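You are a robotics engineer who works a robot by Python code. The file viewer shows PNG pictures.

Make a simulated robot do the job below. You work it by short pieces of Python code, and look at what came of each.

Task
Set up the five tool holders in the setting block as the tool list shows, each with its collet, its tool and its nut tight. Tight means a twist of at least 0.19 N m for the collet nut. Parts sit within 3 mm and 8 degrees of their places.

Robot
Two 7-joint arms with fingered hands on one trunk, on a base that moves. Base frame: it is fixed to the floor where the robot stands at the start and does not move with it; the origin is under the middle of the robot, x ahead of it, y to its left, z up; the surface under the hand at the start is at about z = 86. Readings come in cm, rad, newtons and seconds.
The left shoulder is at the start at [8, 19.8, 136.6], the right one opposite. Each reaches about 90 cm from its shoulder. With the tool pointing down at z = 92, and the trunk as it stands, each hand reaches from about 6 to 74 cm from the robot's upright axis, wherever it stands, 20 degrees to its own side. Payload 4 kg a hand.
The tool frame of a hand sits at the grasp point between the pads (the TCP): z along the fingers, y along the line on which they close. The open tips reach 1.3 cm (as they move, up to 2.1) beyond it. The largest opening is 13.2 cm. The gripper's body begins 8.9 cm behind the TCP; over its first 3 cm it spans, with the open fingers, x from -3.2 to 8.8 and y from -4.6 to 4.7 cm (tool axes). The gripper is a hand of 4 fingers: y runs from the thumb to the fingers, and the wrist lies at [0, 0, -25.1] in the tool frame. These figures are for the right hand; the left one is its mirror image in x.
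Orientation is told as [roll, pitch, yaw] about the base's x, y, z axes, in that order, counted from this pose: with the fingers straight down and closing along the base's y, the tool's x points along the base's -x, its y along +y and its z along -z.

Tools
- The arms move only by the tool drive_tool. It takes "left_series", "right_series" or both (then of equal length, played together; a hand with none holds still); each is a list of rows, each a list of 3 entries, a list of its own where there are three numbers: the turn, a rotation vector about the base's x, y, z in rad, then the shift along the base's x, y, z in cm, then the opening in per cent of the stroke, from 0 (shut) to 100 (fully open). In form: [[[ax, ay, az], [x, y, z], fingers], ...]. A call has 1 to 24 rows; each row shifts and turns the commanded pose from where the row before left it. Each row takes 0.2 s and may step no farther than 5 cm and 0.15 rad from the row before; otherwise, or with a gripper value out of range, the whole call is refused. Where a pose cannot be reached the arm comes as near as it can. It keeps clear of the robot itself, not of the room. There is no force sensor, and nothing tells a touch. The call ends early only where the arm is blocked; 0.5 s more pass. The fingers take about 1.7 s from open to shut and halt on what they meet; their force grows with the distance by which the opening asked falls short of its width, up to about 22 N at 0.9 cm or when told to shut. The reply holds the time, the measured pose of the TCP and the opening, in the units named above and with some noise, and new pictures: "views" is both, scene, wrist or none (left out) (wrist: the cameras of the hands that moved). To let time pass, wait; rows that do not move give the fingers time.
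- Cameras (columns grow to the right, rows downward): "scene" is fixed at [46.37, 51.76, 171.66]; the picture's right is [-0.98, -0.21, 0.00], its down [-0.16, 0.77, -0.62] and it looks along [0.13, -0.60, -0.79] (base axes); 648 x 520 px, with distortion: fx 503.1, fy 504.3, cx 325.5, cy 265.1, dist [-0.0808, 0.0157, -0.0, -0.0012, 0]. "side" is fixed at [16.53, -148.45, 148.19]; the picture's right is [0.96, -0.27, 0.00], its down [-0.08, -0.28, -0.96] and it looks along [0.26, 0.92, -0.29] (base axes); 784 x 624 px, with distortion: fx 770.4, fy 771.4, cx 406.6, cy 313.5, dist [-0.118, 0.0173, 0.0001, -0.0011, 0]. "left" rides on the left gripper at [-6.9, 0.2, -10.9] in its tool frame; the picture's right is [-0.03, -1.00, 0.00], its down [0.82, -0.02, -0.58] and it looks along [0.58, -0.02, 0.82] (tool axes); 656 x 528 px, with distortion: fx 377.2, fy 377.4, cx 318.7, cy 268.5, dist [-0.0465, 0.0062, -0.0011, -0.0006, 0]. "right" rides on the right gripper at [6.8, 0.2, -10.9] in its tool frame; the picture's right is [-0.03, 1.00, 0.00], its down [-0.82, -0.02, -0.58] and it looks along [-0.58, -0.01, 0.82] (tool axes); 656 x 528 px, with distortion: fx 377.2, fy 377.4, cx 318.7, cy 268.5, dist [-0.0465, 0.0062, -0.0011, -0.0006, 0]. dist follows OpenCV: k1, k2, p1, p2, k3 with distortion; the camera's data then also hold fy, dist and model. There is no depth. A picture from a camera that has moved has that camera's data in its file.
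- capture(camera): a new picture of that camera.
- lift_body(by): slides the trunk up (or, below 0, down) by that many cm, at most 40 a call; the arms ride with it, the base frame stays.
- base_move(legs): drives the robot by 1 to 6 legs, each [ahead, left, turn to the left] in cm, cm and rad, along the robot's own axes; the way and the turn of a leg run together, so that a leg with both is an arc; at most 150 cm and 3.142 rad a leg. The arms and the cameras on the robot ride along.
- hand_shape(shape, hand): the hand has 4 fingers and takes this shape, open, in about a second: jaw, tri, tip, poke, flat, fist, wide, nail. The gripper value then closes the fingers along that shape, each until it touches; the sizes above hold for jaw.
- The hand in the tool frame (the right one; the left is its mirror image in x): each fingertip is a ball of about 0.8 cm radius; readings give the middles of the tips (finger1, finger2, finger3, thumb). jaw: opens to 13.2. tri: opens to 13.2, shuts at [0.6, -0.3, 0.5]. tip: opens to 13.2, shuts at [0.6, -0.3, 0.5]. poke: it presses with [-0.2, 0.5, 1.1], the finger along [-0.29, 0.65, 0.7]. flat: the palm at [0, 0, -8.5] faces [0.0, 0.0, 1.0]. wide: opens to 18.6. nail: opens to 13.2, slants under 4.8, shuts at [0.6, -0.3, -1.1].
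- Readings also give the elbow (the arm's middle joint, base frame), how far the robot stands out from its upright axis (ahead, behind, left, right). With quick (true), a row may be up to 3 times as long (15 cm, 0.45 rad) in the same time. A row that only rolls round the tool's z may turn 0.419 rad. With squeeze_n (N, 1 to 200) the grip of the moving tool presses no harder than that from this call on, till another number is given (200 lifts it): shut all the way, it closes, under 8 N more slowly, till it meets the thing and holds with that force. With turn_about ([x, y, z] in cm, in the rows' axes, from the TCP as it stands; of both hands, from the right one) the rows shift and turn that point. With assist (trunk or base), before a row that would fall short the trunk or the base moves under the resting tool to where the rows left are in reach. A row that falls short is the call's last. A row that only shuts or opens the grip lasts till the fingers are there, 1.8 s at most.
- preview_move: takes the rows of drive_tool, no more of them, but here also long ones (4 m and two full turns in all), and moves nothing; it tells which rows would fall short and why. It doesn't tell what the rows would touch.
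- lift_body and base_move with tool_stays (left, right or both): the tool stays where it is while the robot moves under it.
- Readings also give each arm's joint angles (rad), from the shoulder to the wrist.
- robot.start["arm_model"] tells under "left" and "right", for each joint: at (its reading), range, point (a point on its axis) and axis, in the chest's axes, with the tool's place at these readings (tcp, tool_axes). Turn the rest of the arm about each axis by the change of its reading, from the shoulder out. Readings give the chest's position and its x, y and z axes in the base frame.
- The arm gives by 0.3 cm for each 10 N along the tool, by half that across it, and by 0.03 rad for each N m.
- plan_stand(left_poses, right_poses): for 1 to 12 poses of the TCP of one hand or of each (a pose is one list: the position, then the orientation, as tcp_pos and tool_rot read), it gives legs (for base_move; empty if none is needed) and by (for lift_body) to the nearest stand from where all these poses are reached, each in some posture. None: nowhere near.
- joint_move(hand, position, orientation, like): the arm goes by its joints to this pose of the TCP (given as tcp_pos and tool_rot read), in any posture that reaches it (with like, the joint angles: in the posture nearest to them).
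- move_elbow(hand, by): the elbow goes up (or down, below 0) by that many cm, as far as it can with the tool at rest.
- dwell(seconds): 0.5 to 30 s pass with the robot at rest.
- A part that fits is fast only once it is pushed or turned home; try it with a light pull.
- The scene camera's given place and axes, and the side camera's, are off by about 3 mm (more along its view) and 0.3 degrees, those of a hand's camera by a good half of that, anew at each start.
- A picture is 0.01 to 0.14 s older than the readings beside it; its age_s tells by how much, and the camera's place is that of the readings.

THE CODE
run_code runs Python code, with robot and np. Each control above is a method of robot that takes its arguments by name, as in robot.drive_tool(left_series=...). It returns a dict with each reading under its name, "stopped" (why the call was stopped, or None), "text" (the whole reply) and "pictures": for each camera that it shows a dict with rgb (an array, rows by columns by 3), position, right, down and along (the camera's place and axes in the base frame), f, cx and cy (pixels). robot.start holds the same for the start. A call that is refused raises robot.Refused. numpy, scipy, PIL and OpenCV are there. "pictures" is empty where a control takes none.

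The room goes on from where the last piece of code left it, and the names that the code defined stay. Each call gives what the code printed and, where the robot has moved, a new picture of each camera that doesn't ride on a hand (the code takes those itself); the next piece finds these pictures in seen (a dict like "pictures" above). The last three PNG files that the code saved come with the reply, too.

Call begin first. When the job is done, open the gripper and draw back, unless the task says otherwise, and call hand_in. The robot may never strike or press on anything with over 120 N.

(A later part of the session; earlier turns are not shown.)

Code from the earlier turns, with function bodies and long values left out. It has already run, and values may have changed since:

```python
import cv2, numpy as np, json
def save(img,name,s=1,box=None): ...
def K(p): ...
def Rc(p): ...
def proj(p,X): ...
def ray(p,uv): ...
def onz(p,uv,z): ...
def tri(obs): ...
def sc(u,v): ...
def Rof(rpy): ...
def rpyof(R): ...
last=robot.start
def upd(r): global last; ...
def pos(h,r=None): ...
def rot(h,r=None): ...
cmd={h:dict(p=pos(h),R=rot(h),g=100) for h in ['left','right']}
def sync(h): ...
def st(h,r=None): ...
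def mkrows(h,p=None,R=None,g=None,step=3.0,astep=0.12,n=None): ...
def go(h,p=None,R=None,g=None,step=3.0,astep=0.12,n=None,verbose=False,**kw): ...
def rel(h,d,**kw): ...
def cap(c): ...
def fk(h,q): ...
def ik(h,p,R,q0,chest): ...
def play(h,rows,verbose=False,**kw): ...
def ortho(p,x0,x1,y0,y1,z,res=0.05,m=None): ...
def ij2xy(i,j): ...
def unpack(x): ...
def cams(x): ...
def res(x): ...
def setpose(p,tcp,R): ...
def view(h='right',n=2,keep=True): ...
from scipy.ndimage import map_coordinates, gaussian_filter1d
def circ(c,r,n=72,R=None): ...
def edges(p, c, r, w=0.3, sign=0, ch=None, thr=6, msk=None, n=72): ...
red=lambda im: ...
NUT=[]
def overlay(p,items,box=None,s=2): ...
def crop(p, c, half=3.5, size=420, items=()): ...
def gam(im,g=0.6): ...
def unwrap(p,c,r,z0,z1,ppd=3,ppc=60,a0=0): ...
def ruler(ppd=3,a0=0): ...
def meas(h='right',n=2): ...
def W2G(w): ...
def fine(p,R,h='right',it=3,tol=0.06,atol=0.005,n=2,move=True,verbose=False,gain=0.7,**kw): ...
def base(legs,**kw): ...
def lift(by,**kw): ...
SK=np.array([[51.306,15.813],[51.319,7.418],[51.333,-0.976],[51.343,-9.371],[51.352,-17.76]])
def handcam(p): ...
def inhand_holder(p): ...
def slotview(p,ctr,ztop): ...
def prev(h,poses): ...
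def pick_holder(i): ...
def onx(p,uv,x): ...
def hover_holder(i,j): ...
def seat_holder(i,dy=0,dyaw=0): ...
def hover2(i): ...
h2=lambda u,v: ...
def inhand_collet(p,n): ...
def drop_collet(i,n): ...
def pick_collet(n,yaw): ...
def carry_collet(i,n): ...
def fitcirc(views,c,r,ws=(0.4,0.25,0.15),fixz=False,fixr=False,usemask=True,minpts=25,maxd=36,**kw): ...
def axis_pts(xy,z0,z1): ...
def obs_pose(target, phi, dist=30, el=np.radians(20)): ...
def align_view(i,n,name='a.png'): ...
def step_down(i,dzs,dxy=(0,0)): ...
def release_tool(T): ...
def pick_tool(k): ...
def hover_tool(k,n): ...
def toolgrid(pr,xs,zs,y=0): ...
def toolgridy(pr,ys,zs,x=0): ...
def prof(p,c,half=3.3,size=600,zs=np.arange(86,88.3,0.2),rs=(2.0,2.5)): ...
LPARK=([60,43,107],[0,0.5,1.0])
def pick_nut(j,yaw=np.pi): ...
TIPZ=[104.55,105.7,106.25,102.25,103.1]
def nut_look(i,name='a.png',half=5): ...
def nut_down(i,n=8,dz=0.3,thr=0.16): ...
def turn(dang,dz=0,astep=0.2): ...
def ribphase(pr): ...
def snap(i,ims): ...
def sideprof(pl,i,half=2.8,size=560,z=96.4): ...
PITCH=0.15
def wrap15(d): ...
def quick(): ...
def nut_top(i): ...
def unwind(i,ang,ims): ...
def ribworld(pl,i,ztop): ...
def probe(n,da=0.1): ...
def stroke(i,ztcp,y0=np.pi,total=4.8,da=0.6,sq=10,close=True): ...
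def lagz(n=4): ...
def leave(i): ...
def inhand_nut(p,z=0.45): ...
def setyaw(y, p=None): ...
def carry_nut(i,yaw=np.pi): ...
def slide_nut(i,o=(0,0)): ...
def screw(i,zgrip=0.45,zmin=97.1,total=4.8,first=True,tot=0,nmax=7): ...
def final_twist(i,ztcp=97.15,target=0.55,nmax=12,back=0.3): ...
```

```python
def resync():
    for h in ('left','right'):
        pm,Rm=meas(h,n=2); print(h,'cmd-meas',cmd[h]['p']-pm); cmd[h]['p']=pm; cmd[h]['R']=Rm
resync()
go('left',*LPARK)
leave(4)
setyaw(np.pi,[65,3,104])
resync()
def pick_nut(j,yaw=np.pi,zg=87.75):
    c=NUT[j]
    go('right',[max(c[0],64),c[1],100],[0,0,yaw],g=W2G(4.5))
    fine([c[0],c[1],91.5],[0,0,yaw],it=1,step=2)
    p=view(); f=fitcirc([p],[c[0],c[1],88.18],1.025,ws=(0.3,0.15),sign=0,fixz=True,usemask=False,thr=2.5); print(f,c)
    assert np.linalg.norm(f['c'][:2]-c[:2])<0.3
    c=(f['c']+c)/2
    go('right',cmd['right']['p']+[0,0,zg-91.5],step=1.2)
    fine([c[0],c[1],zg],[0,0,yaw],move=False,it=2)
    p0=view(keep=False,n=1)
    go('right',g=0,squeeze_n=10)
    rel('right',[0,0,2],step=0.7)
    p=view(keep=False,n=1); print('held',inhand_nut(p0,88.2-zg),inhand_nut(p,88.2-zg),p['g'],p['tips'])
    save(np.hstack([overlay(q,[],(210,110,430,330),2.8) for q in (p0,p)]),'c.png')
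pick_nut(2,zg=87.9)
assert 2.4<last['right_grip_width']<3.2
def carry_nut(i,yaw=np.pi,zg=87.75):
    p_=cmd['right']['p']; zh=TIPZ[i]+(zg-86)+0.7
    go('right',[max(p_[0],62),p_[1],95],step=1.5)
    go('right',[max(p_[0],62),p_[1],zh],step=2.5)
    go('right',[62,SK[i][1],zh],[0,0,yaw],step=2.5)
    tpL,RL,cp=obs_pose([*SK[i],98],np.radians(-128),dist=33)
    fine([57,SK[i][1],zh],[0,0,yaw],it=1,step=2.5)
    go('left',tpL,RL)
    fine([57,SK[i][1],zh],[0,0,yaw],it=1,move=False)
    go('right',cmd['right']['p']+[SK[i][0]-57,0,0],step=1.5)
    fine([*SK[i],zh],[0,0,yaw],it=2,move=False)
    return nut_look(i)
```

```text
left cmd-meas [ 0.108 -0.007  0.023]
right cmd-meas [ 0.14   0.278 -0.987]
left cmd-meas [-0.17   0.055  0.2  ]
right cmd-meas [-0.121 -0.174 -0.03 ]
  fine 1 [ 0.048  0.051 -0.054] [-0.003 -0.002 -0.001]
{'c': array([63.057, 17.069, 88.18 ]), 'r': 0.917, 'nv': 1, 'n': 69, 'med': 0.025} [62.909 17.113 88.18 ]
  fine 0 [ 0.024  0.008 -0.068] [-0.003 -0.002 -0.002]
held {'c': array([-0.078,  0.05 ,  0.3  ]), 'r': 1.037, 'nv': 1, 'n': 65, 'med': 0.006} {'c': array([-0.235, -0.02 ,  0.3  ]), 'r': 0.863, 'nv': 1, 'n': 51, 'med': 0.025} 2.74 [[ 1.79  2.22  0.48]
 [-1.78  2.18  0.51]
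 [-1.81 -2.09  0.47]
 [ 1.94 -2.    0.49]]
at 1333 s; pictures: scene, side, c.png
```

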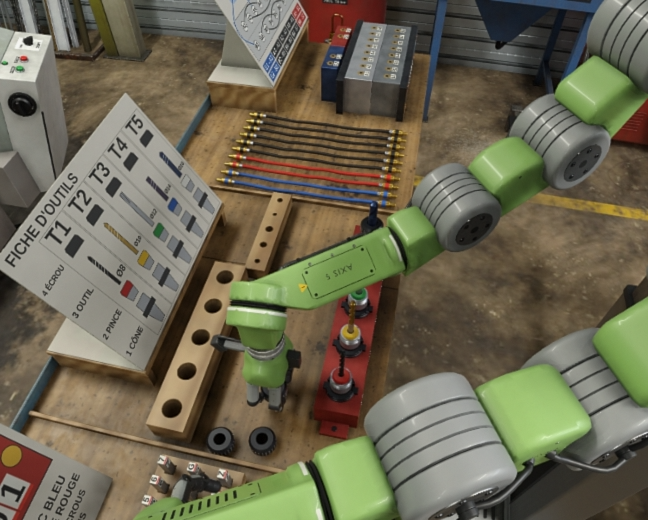

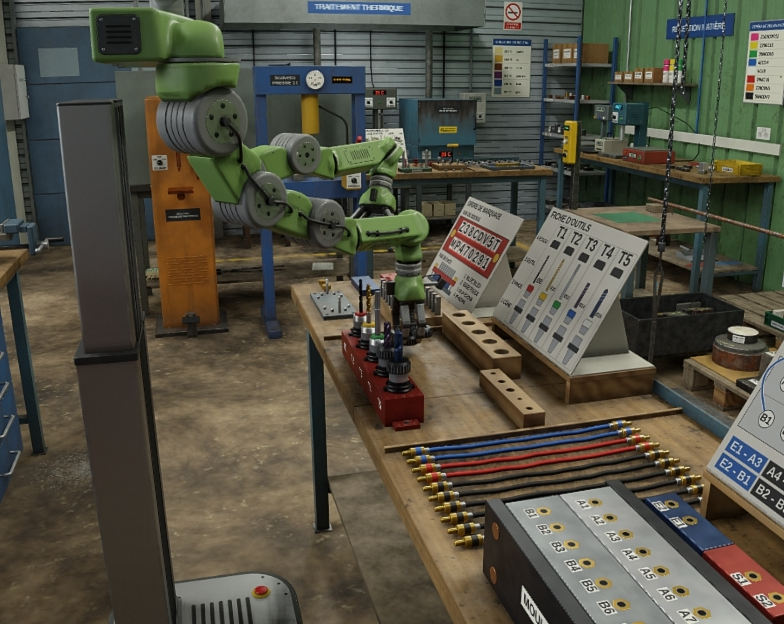

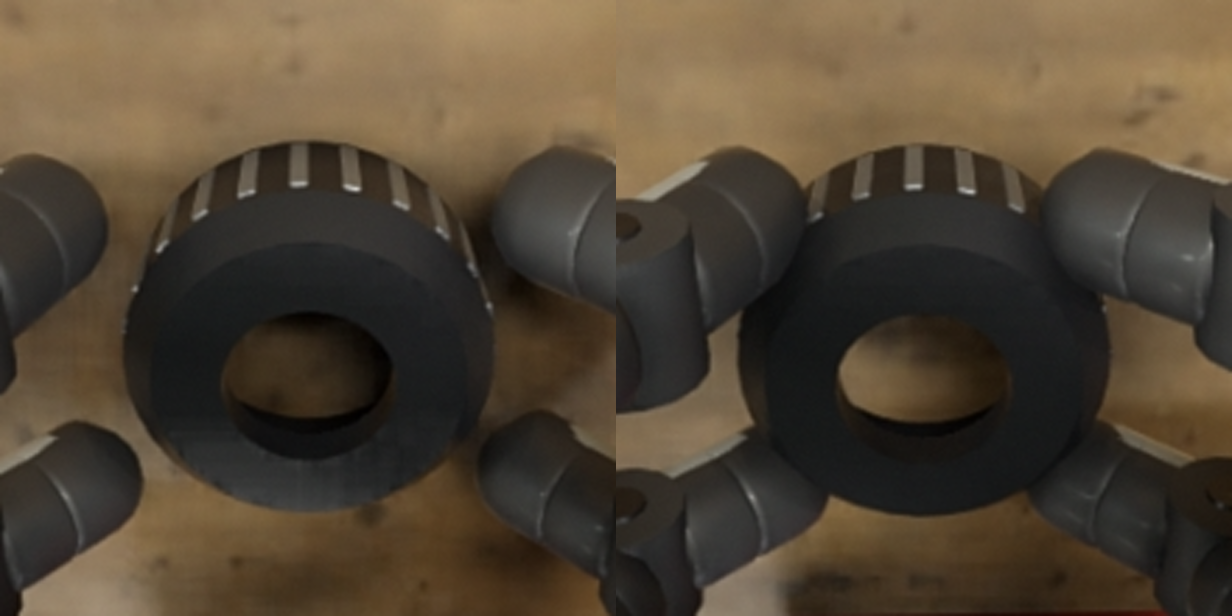

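```python
pr,pl=carry_nut(2,zg=87.9)
```

```text
fine 1 [-0.048 -0.039  0.056] [-0.002 -0.002 -0.001]
  fine 0 [-0.     0.06  -0.033] [-0.004 -0.001 -0.001]
  fine 2 [-0.038  0.016  0.002] [ 0.005 -0.002 -0.002]
cmd [ 51.412  -0.851 108.838] tcp [ 51.374  -0.992 108.848] [ 0.005 -0.002 -3.14 ] 2.79
at 1354 s; pictures: scene, side, a.png
```

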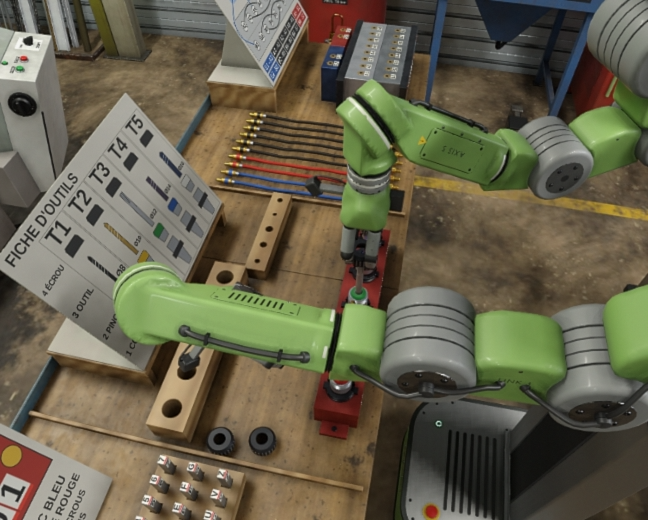

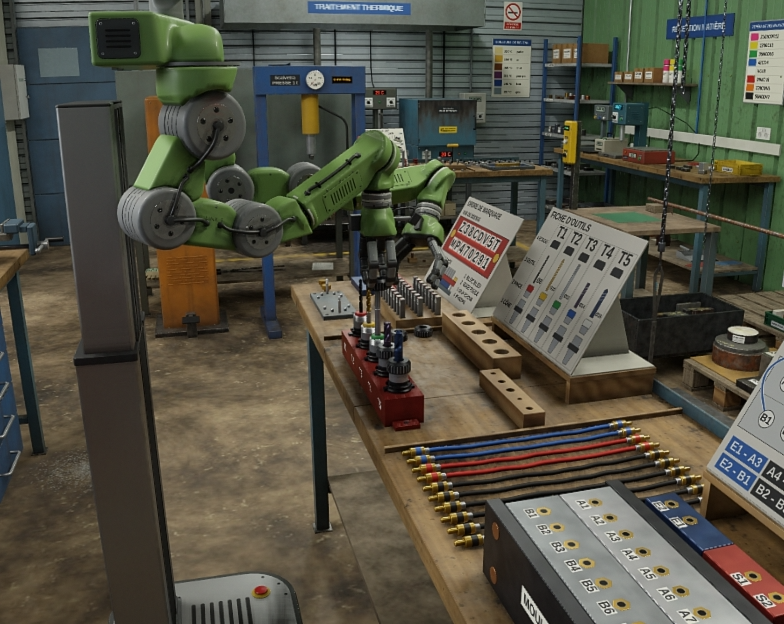

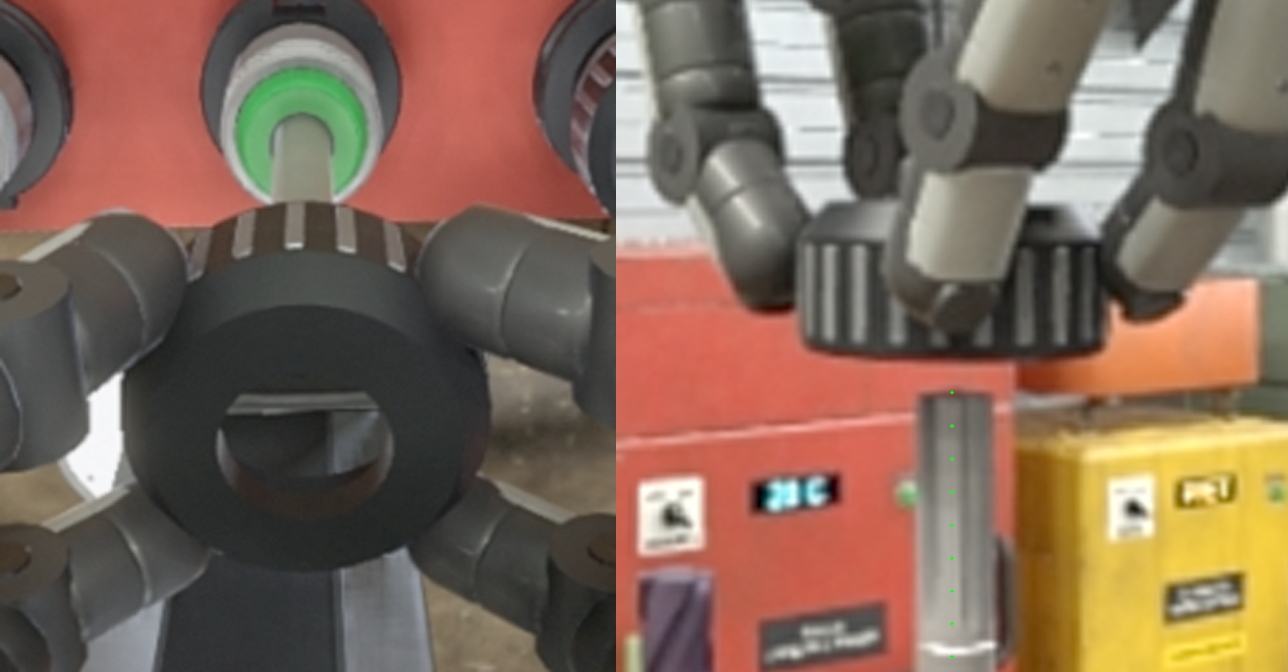

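```python
def slide_nut(i,o=(0,0),zg=87.75):
    xy=SK[i]+np.array(o); z1=98.8+zg-87.75
    z=pos('right')[2]
    fine([*xy,z-0.1],[0,0,np.pi],move=False,it=1)
    rel('right',[0,0,-3.0],step=0.5)
    pr,pl=nut_look(i,None)
    assert abs(pr['tcp'][2]-(z-3.1))<0.3
    fine([*xy,z-3.1],[0,0,np.pi],move=False,it=1)
    rel('right',[0,0,z1-pos('right')[2]],step=0.6)
    fine([*xy,z1],[0,0,np.pi],move=False,it=2)
    pr,pl=nut_look(i,'c.png')
    return nut_down(i,n=5,thr=0.15)
off=slide_nut(2,zg=87.9)
pl=cap('left'); pr=view(keep=False,n=1)
save(np.hstack([gam(crop(pl,[*SK[2],105],3.5,528)),gam(pr['rgb'])]),'b.png')
```

```text
fine 1 [-0.032 -0.035 -0.015] [-0.005  0.006  0.007]
cmd [ 51.387  -0.84  105.798] tcp [ 51.288  -0.939 105.848] [-0.003  0.006  3.134] 2.74
  fine 1 [-0.    -0.081 -0.073] [-0.004  0.004 -0.001]
  fine 2 [ 0.019 -0.    -0.052] [-0.003  0.002 -0.   ]
cmd [51.416 -0.869 98.978] tcp [51.314 -0.981 99.002] [-0.003  0.002 -3.142] 2.78
[51.416 -0.869 98.678] [51.314 -1.019 98.753] 0.05 2.78
[51.416 -0.869 98.378] [51.299 -1.031 98.387] -0.01 2.78
[51.416 -0.869 98.078] [51.41  -0.916 98.118] 0.02 2.78
[51.416 -0.869 97.778] [51.353 -1.039 97.964] 0.16 2.79
at 1379 s; pictures: scene, side, c.png, a.png, b.png
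```

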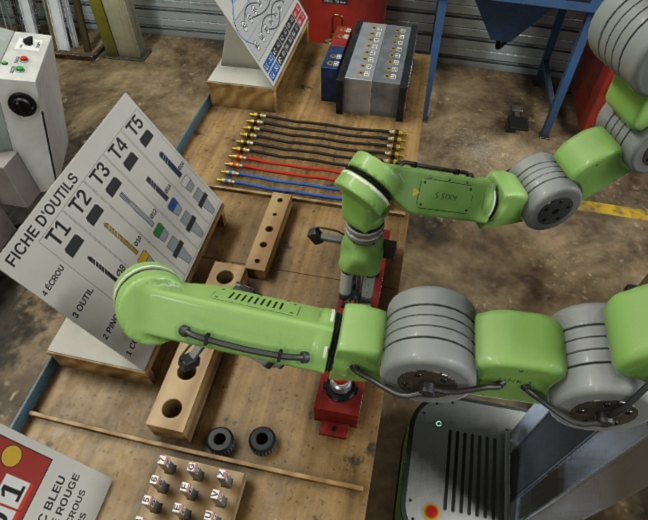

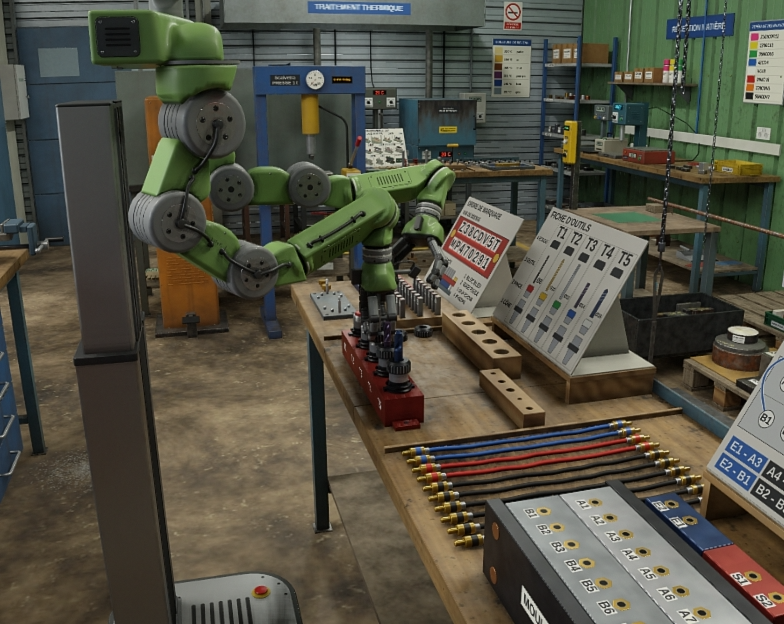

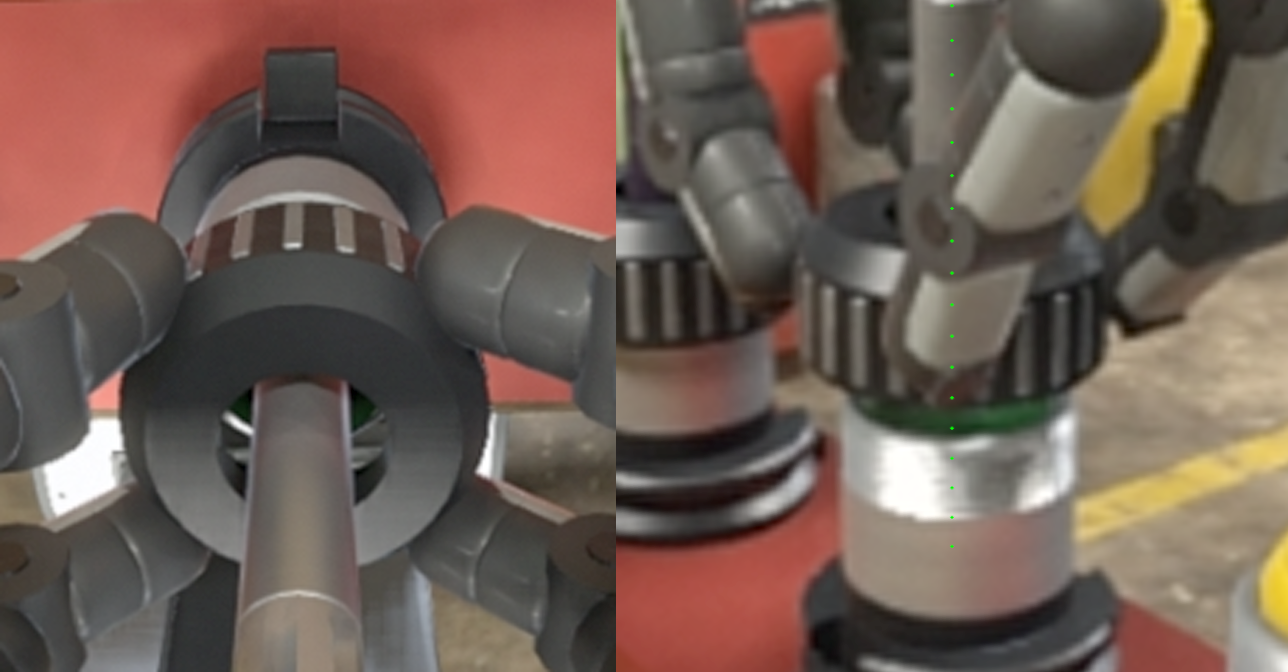

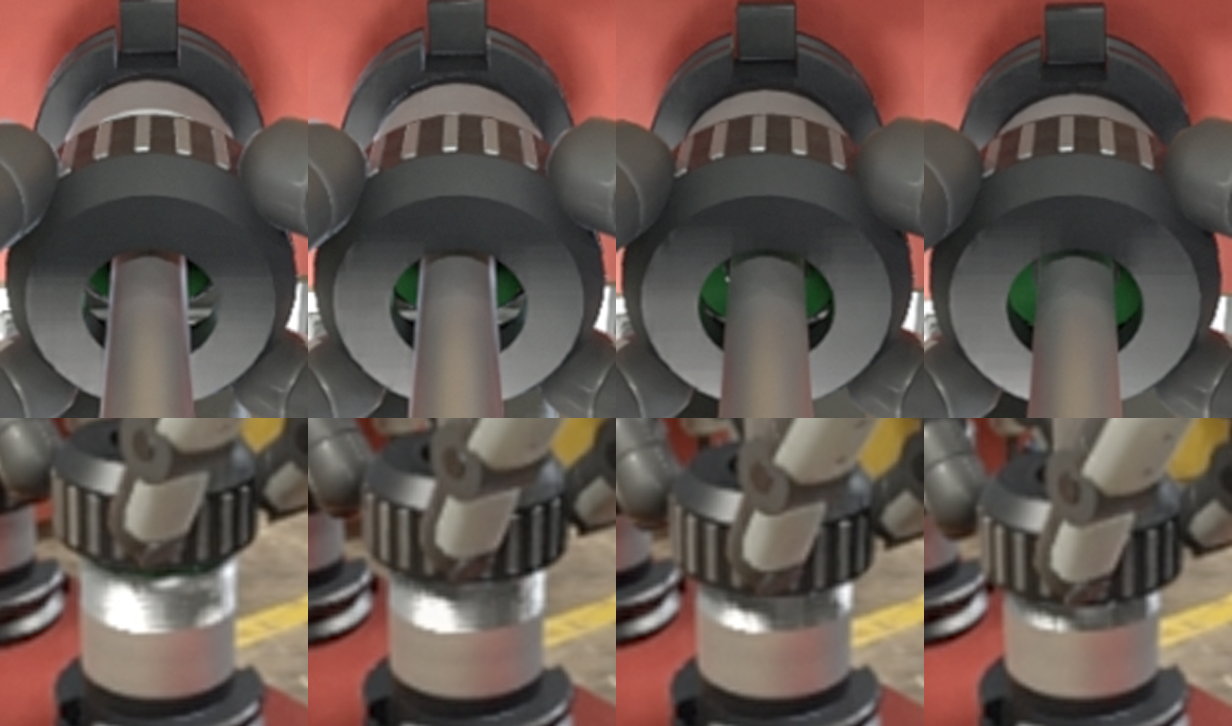

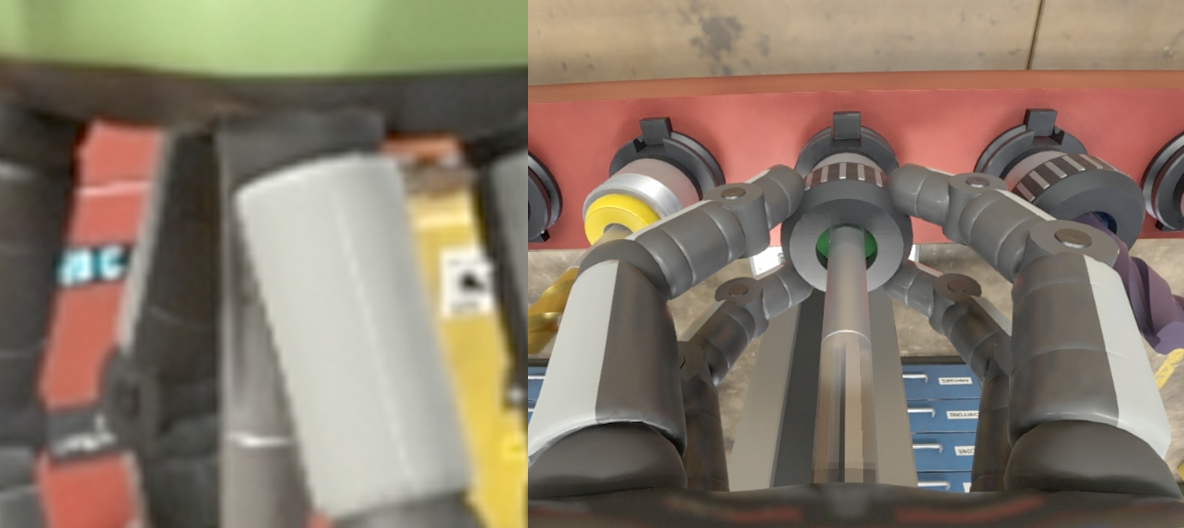

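```python
rel('right',[0,0,-0.08])
slip,a1=stroke(2,None,total=2.23,close=False)
pl=cap('left'); pr=view(keep=False); print(pr['tcp'])
g1=gam(crop(pl,[*SK[2],105.5],3,600,[(axis_pts(SK[2]+[-0.79*1.2,0.62*1.2],104,108.1),(0,255,0))]))
slip,a2=stroke(2,None,total=2.57,close=False)
rel('right',[0,0,0.15])
ims=[]; unwind(2,4.8,ims)
save(np.hstack([g1,cv2.resize(ims[0],(600,600))]),'a.png')
```

```text
[(0.6, 0.5, 14, 2.79), (0.6, -0.3, 11, 2.79), (0.6, -0.0, 9, 2.79), (0.4, -0.2, 13, 2.78)] [51.35 -0.85 97.8 ]
[51.333 -0.923 97.84 ]
[(0.6, 0.3, 15, 2.79), (0.6, 0.3, 15, 2.79), (0.6, 0.5, 13, 2.82), (0.6, 0.1, 13, 2.79), (0.2, 0.3, 11, 2.79)] [51.33 -0.99 97.73]
nut top (np.float64(98.24862202031844), {'c': array([-0.121,  0.021,  0.294]), 'r': 1.03, 'nv': 1, 'n': 57, 'med': 0.005}) [51.298 -1.014 97.954]
at 1397 s; pictures: scene, side, a.png
```

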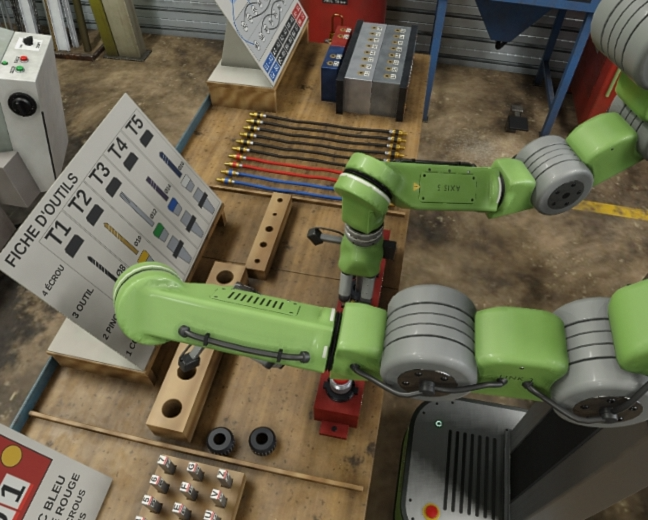

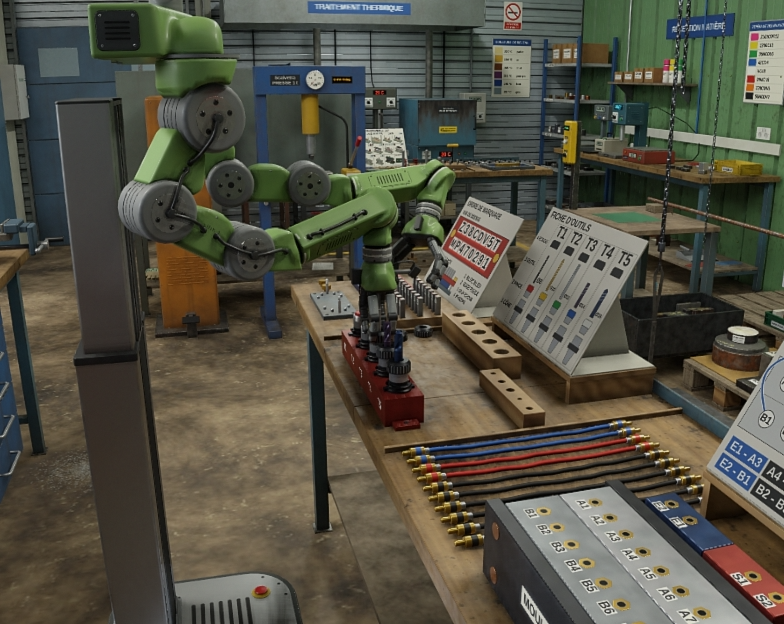

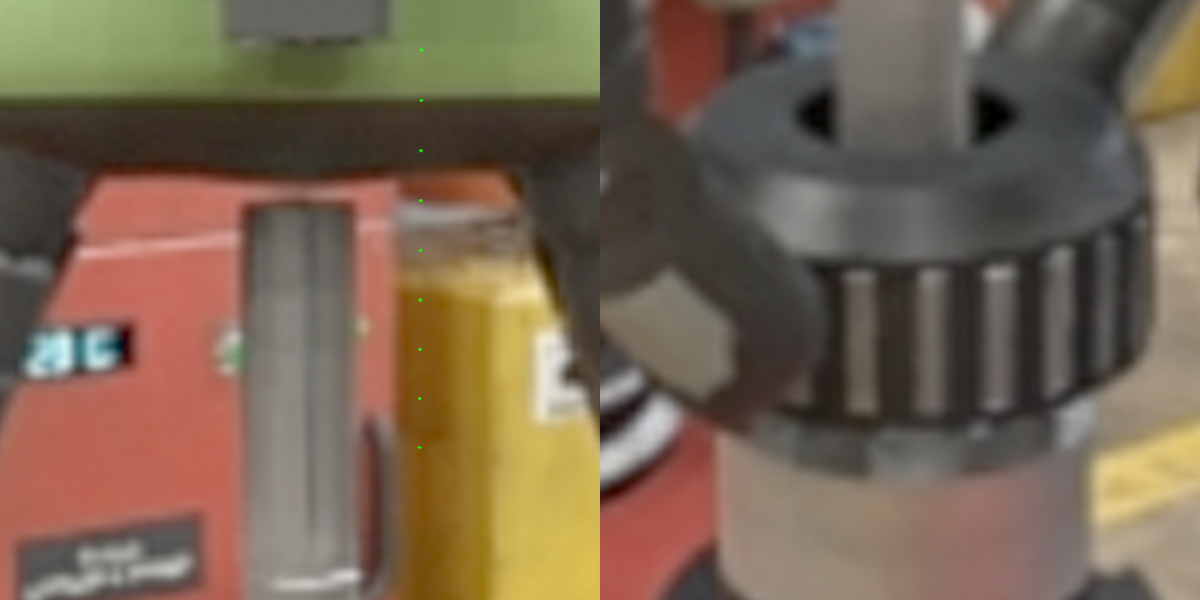

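```python
slip,tot=screw(2,zgrip=0.3,zmin=97.77,first=False,tot=4.8,nmax=4)
```

```text
fine 2 [-0.022 -0.015  0.066] [-0.003  0.003  0.004]
[(0.6, 2.2, 14, 2.73), (0.1, -0.0, 12, 2.73), (0.6, -0.5, 11, 2.71), (0.6, -0.1, 9, 2.7), (0.6, 0.2, 11, 2.72), (0.6, 0.9, 15, 2.73), (0.6, -0.2, 14, 2.69), (0.6, 0.7, 11, 2.7), (0.5, 0.1, 11, 2.69)] [51.15 -1.04 97.86]
stroke 0 slip False total 9.6
nut top (np.float64(98.02505710295885), {'c': array([-0.057,  0.023,  0.191]), 'r': 1.03, 'nv': 1, 'n': 53, 'med': 0.006}) [51.384 -1.025 97.834]
  fine 2 [ 0.058 -0.045 -0.011] [0.001 0.005 0.001]
[(0.6, 0.8, 13, 3.02), (0.6, -0.3, 11, 3.01), (0.6, 1.0, 8, 2.97), (0.6, 0.3, 10, 2.97), (0.6, 0.2, 11, 3.01), (0.6, 0.1, 13, 3.01), (0.6, 0.0, 10, 3.01), (0.6, -0.0, 9, 3.01)] [51.22 -1.08 97.59]
stroke 1 slip False total 14.4
nut top (np.float64(97.93229991635577), {'c': array([-0.101,  0.14 ,  0.26 ]), 'r': 1.03, 'nv': 1, 'n': 50, 'med': 0.005}) [51.286 -0.865 97.672]
  fine 2 [ 0.095 -0.022 -0.029] [0.004 0.    0.001]
[(0.6, 1.7, 15, 2.97), (0.6, -0.1, 13, 2.93), (0.6, -0.1, 9, 2.94), (0.6, -0.1, 13, 2.94), (0.6, 0.5, 14, 2.93), (0.6, 0.2, 14, 2.93), (0.6, 0.5, 11, 2.93), (0.6, 0.3, 9, 2.94)] [51.31 -1.06 97.73]
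stroke 2 slip False total 19.2
nut top (np.float64(97.77854472625118), {'c': array([-0.055, -0.002,  0.027]), 'r': 1.03, 'nv': 1, 'n': 47, 'med': 0.009}) [51.367 -1.087 97.751]
  fine 2 [ 0.027 -0.084 -0.027] [-0.003 -0.007 -0.002]
[(0.6, -0.2, 7, 2.9), (0.6, -0.1, 5, 2.9), (0.6, 0.2, 3, 2.91), (0.6, 0.2, 5, 2.91), (0.6, 0.1, 7, 2.83), (0.6, 0.4, 6, 2.82), (0.6, 0.0, 4, 2.83), (0.6, -0.1, 4, 2.78)] [51.36 -0.95 97.87]
stroke 3 slip False total 24.0
nut top (np.float64(97.7767970220746), {'c': array([-0.189,  0.036,  0.031]), 'r': 1.03, 'nv': 1, 'n': 43, 'med': 0.007}) [51.291 -1.    97.746]
at 1477 s; pictures: scene, side, a.png
```

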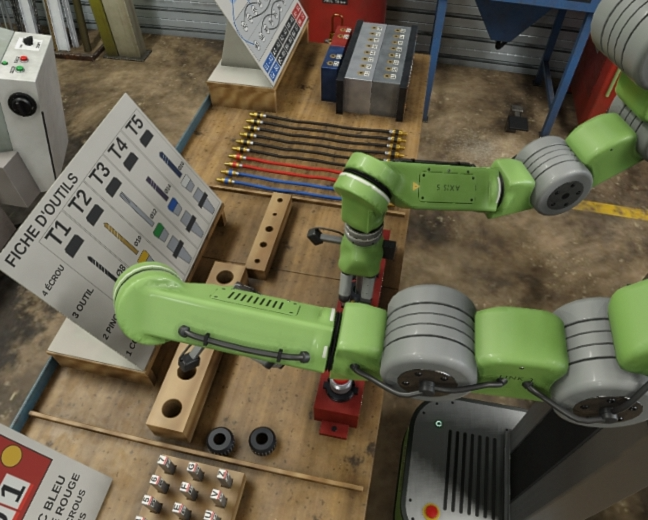

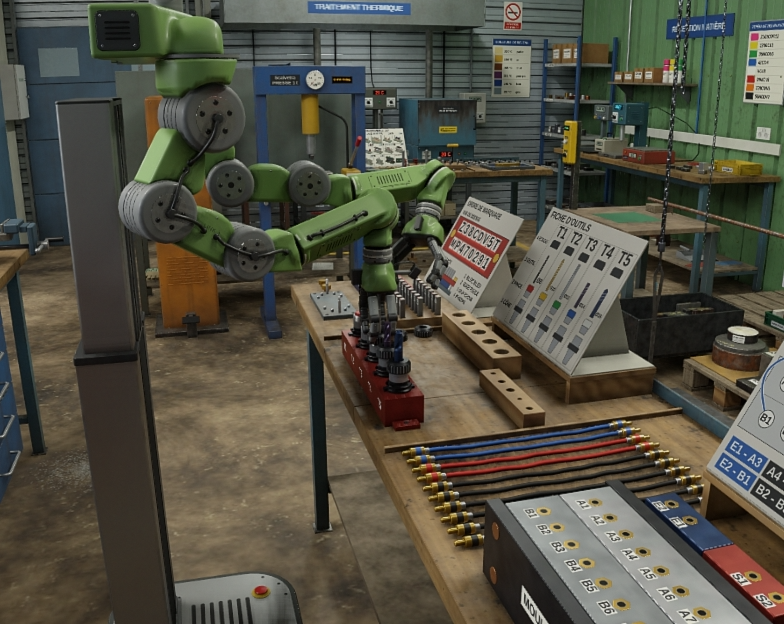

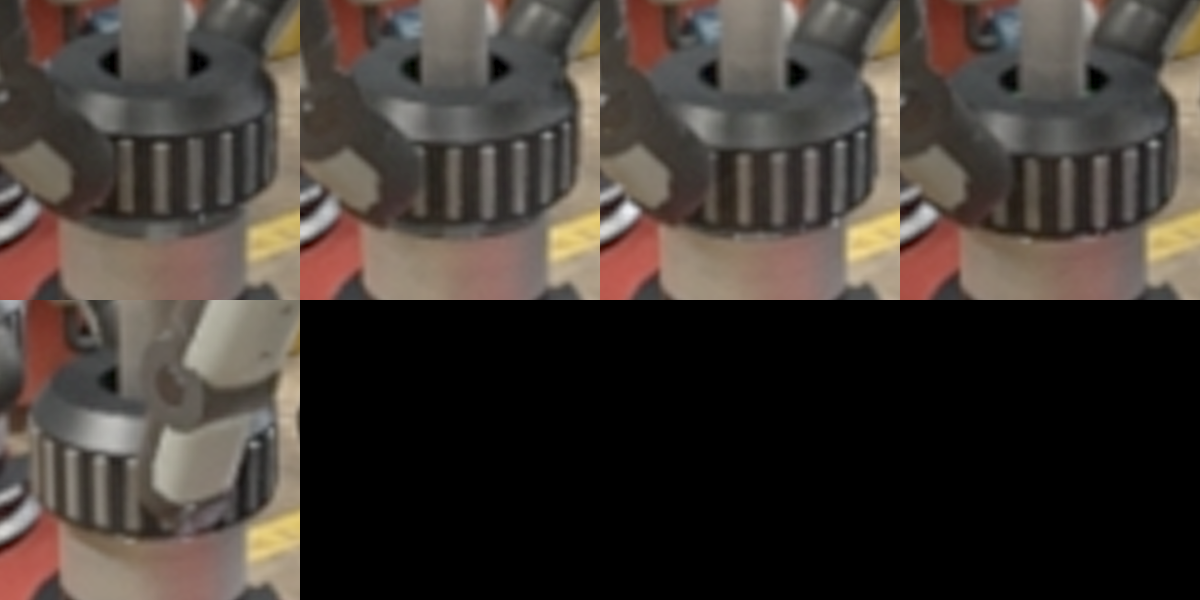

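```python
RIBZ=0.0
def ribphase(pr):
    q=handcam(pr); a=np.radians(np.arange(155,205,0.25)); 
    zs=np.arange(-1.3,-0.5,0.1)+RIBZ
    X=np.array([[2.24*np.cos(t),2.24*np.sin(t),z] for z in zs for t in a])
    uv=proj(q,X); g=map_coordinates(pr['rgb'].astype(float).mean(2),[uv[:,1],uv[:,0]],order=1).reshape(len(zs),-1).mean(0)
    g=g-gaussian_filter1d(g,30,mode='nearest'); w=np.hanning(len(a))
    c=np.sum(g*w*np.exp(1j*24*a))
    return np.degrees(np.angle(c))/24, abs(c)/w.sum()
pq=quick()
for RIBZ in (0,-0.3,-0.6,-0.9): print(RIBZ,ribphase(pq))
RIBZ=-0.6
slip,ang=stroke(2,97.72); print(slip,ang)
pr,pl=nut_look(2)
```

```text
0 (np.float64(-2.8365997054547445), np.float64(7.63107316448177))
-0.3 (np.float64(-2.8494608763394456), np.float64(12.34849563715557))
-0.6 (np.float64(-2.8550713817334032), np.float64(13.868300205776288))
-0.9 (np.float64(-2.8177890322216435), np.float64(12.40450512638531))
  fine 2 [-0.047  0.019 -0.02 ] [-0.002 -0.001  0.001]
[(0.6, 1.4, 14, 2.76), (0.6, -0.5, 11, 2.81), (0.6, -2.0, 5, 2.71), (0.1, -7.3, 0, 2.74), (0.1, -4.3, 0, 2.8)] [51.42 -0.62 98.08]
True 2.0
cmd [51.401 -0.844 97.138] tcp [51.396 -0.71  98.052] [-0.002  0.004  1.159] 2.76
at 1488 s; pictures: scene, side, a.png
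```

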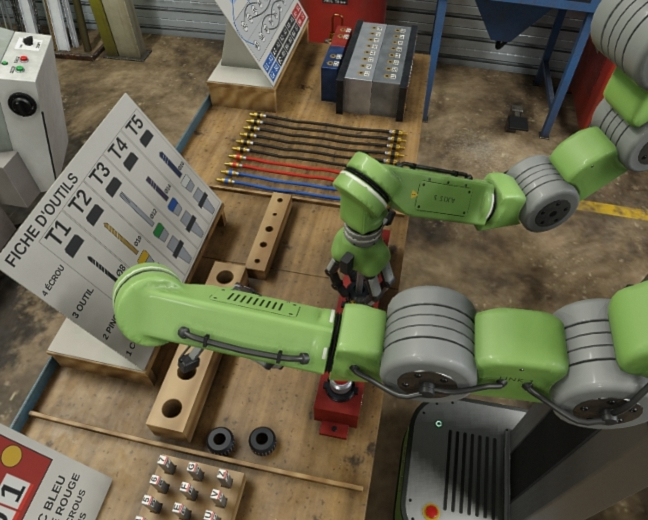

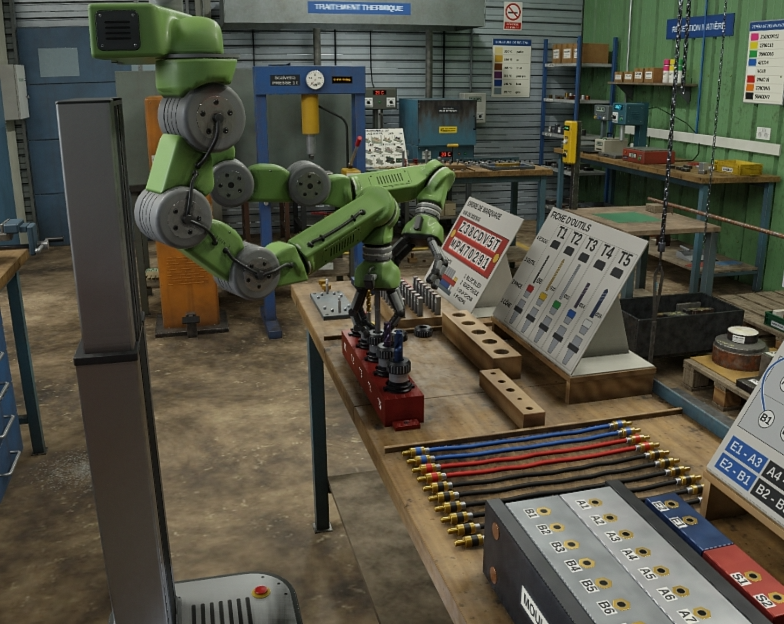

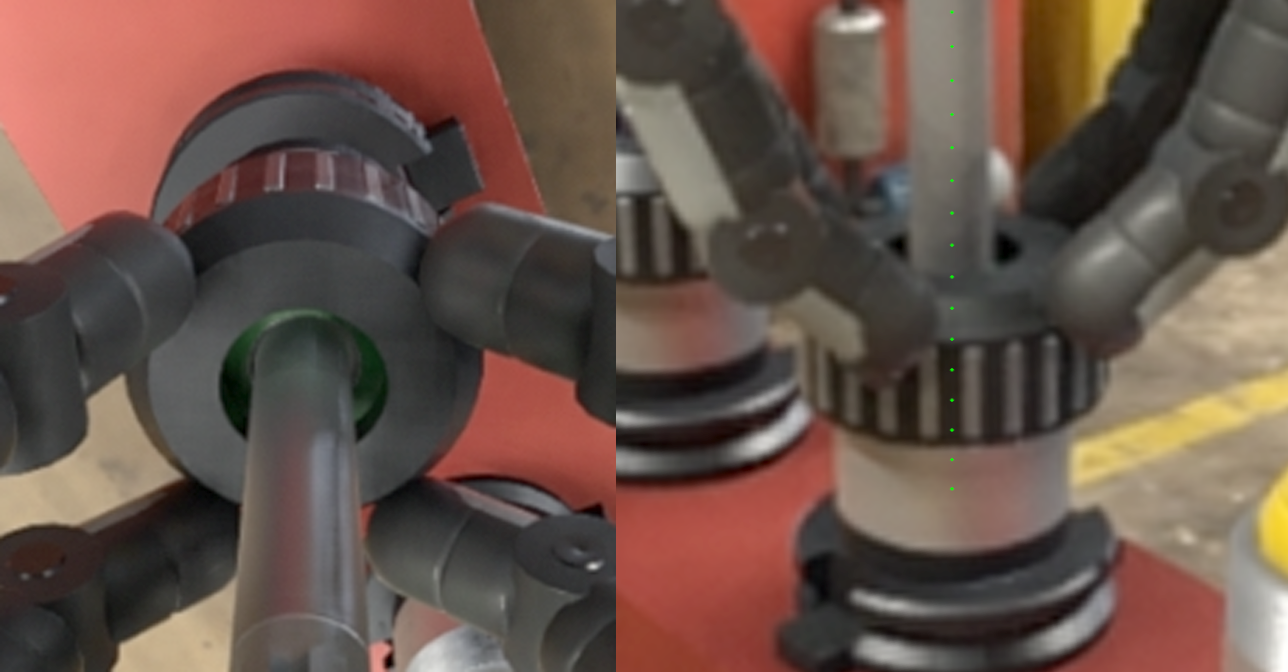

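```python
def ribphase(pr):
    q=handcam(pr); a=np.radians(np.arange(155,205,0.25)); best=None
    for rz in (0,-0.3,-0.6,-0.9,-1.2):
        zs=np.arange(-1.3,-0.5,0.1)+rz
        X=np.array([[2.24*np.cos(t),2.24*np.sin(t),z] for z in zs for t in a])
        uv=proj(q,X); g=map_coordinates(pr['rgb'].astype(float).mean(2),[uv[:,1],uv[:,0]],order=1).reshape(len(zs),-1).mean(0)
        g=g-gaussian_filter1d(g,30,mode='nearest'); w=np.hanning(len(a))
        c=np.sum(g*w*np.exp(1j*24*a))/w.sum()
        if best is None or abs(c)>abs(best): best=c
    return np.degrees(np.angle(best))/24, abs(best)
go('right',g=W2G(4.3))
pm,Rm=meas(); print(pm,cmd['right']['p'])
turn(0.6)
def short_stroke(i,z,n=3,da=0.2,sq=10):
    cy=rpyof(cmd['right']['R'])[2]
    fine([*SK[i],z],[0,0,cy],move=False,it=3,atol=0.02)
    go('right',g=0,squeeze_n=sq)
    ph,_=ribphase(quick()); log=[]
    for k in range(n):
        turn(-da,-0.01); p2,amp=ribphase(quick()); d=wrap15(p2-ph); ph=p2
        log.append((round(float(d),1),round(float(amp)),float(pos('right')[2]),last['right_grip_width']))
    print(log)
    im=gam(crop(cap('left'),[*SK[i],96.8],3.5,330),0.75)
    go('right',g=W2G(4.3)); turn(n*da,0.01*n)
    return log,im
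ims=[]
for k in range(2):
    log,im=short_stroke(2,97.66,n=6,da=0.1); ims.append(im)
save(np.hstack(ims),'a.png')
```

```text
[51.301 -0.955 97.766] [51.401 -0.844 97.138]
  fine 0 [-0.01  -0.047 -0.064] [0.004 0.006 0.003]
[(5.6, 9, 98.01, 2.71), (5.1, 9, 97.99, 2.71), (6.7, 8, 98.03, 2.65), (5.4, 7, 98.02, 2.72), (6.0, 6, 97.97, 2.76), (5.6, 2, 98.0, 2.76)]
  fine 2 [ 0.038 -0.03   0.034] [-0.     0.003 -0.002]
[(5.4, 11, 97.8, 2.65), (5.6, 8, 97.85, 2.62), (5.7, 9, 97.93, 2.63), (5.2, 8, 98.08, 2.57), (6.2, 7, 97.88, 2.62), (5.6, 2, 97.9, 2.66)]
at 1512 s; pictures: scene, side, a.png
```

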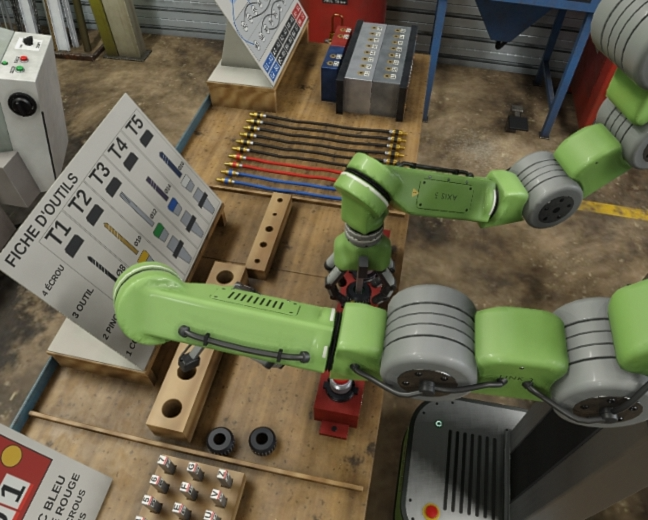

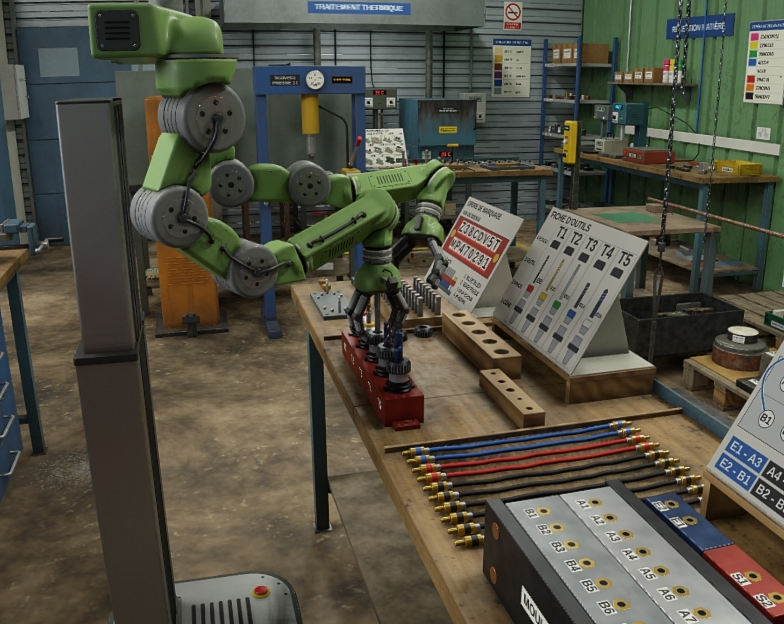

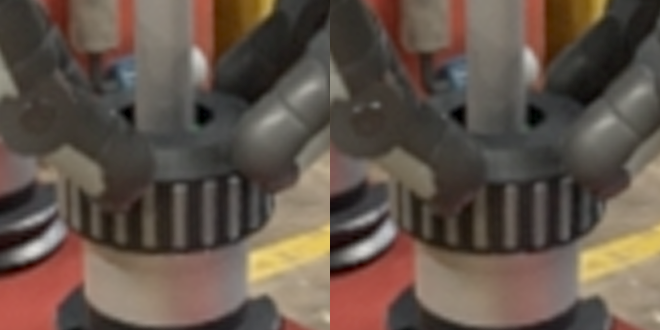

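```python
turn(-1.2)
print(rpyof(cmd['right']['R']))
final_twist(2,ztcp=97.62,nmax=8,back=0.2)
```

```text
[-0.001 -0.     0.541]
  fine 1 [0.034 0.03  0.066] [-0.003  0.003  0.003]
zero -0.000918823757430895
0 slip 2.9 of 3.4 0.29 Nm 2.7 [51.35 -0.95 97.91]
1 slip 2.8 of 3.4 0.81 Nm 2.7 [51.35 -0.96 97.94]
2 slip 3.0 of 3.4 1.10 Nm 2.71 [51.34 -0.96 97.96]
cmd [51.442 -0.85  96.987] tcp [51.37  -0.935 97.945] [-0.002 -0.007  0.334] 2.71
zero after 0.0015958205073166641
top 97.6522373959747 {'c': array([-0.097,  0.051,  0.061]), 'r': 1.03, 'nv': 1, 'n': 51, 'med': 0.013}
at 1535 s; pictures: scene, side, b.png
```

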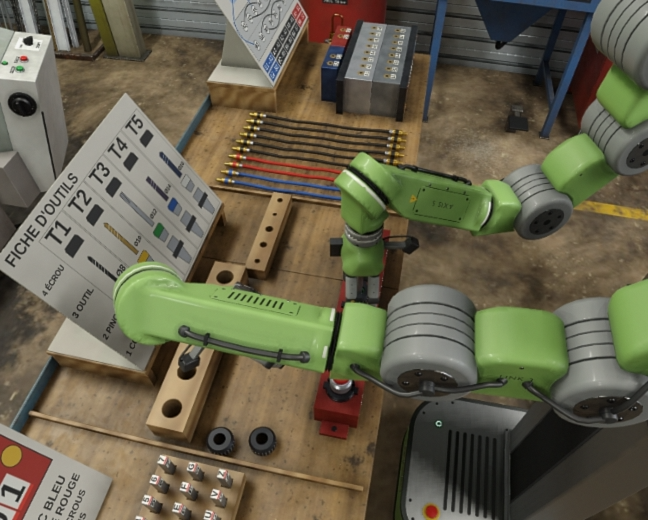

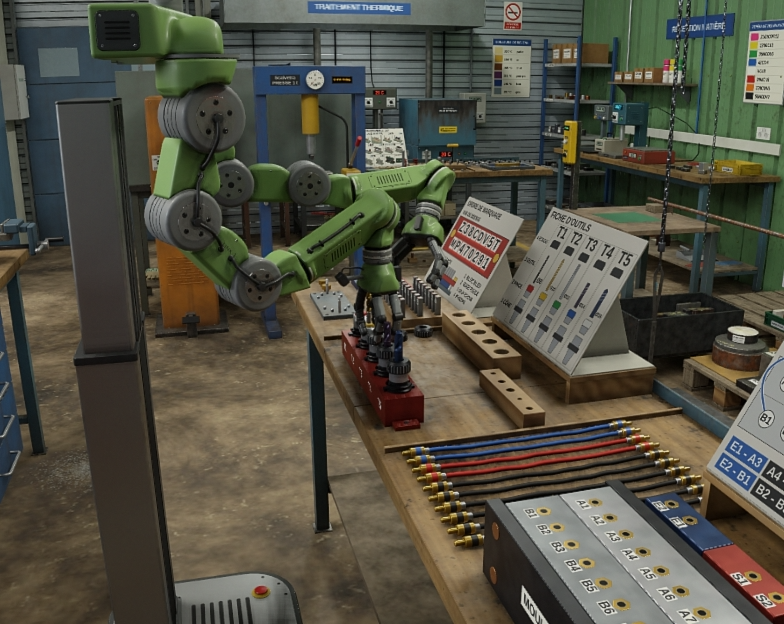

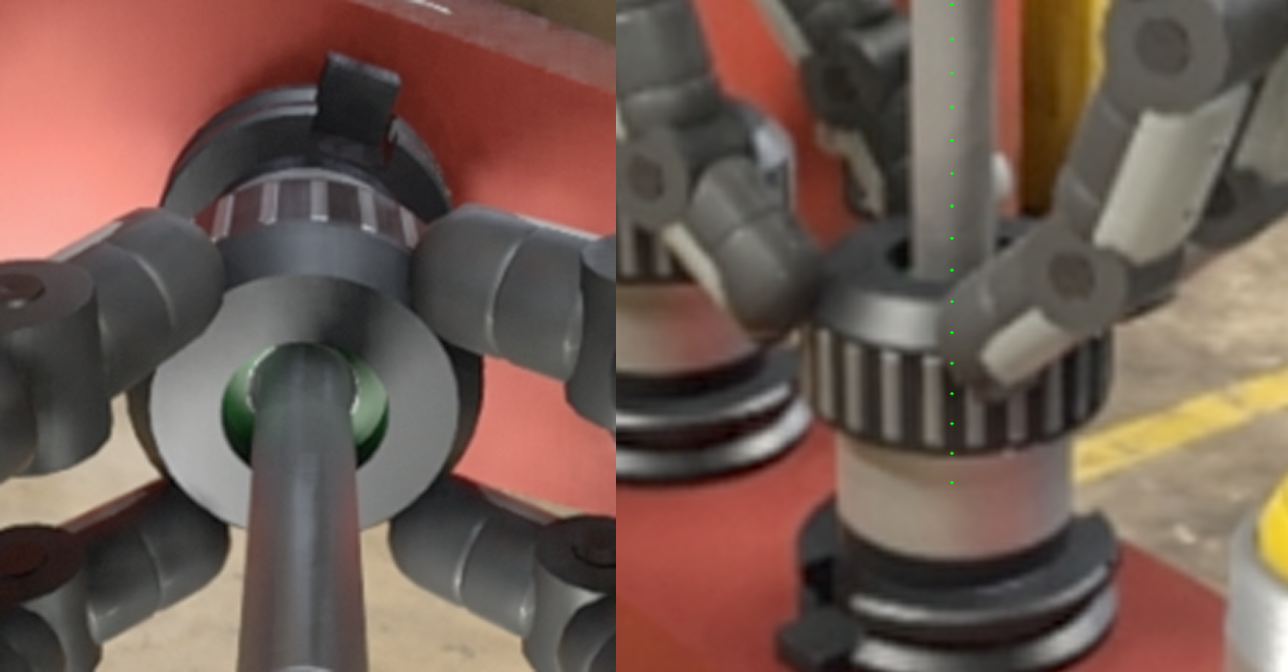

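```python
resync()
leave(2)
go('right',[66,-24,108],[0,0,0.3])
def sidepic(i,dist=29,ph=-135):
    tpL,RL,cp=obs_pose([*SK[i],96],np.radians(ph),dist=dist)
    go('left',tpL,RL); upd(robot.dwell(seconds=0.5))
    ps=[cap('left') for k in range(3)]
    p=dict(ps[0]); p['rgb']=np.mean([q['rgb'] for q in ps],0).astype(np.uint8)
    return p
def vprofile(p,i,r,z0,z1,w=12):
    v=p['position'][:2]-SK[i]; a0=np.arctan2(v[1],v[0]); a=a0+np.radians(np.linspace(-w,w,31)); zs=np.arange(z0,z1,0.01)
    X=np.array([[SK[i][0]+r*np.cos(t),SK[i][1]+r*np.sin(t),z] for z in zs for t in a])
    uv=proj(p,X); g=map_coordinates(p['rgb'].astype(float).mean(2),[uv[:,1],uv[:,0]],order=3).reshape(len(zs),-1).mean(1)
    return zs,gaussian_filter1d(g,3,order=1,mode='nearest')
def nutgap(p,i):
    zs,d=vprofile(p,i,2.22,94.9,96.3); zb=zs[d.argmin()]
    zs,d=vprofile(p,i,1.72,92.7,94.0); zf=zs[d.argmax()]
    return round(zb,3),round(zf,3),round(zb-zf,3)
SP={}
for i in (2,3,4):
    SP[i]=sidepic(i); print(i,nutgap(SP[i],i))
save(np.hstack([gam(crop(SP[i],[*SK[i],95],4,440),0.75) for i in (2,3,4)]),'a.png')
```

```text
left cmd-meas [ 0.279  0.147 -0.127]
right cmd-meas [ 0.092  0.124 -0.601]
2 (np.float64(95.49), np.float64(93.61), np.float64(1.88))
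3 (np.float64(95.59), np.float64(93.77), np.float64(1.82))
4 (np.float64(95.46), np.float64(93.64), np.float64(1.82))
at 1549 s; pictures: scene, side, a.png
```

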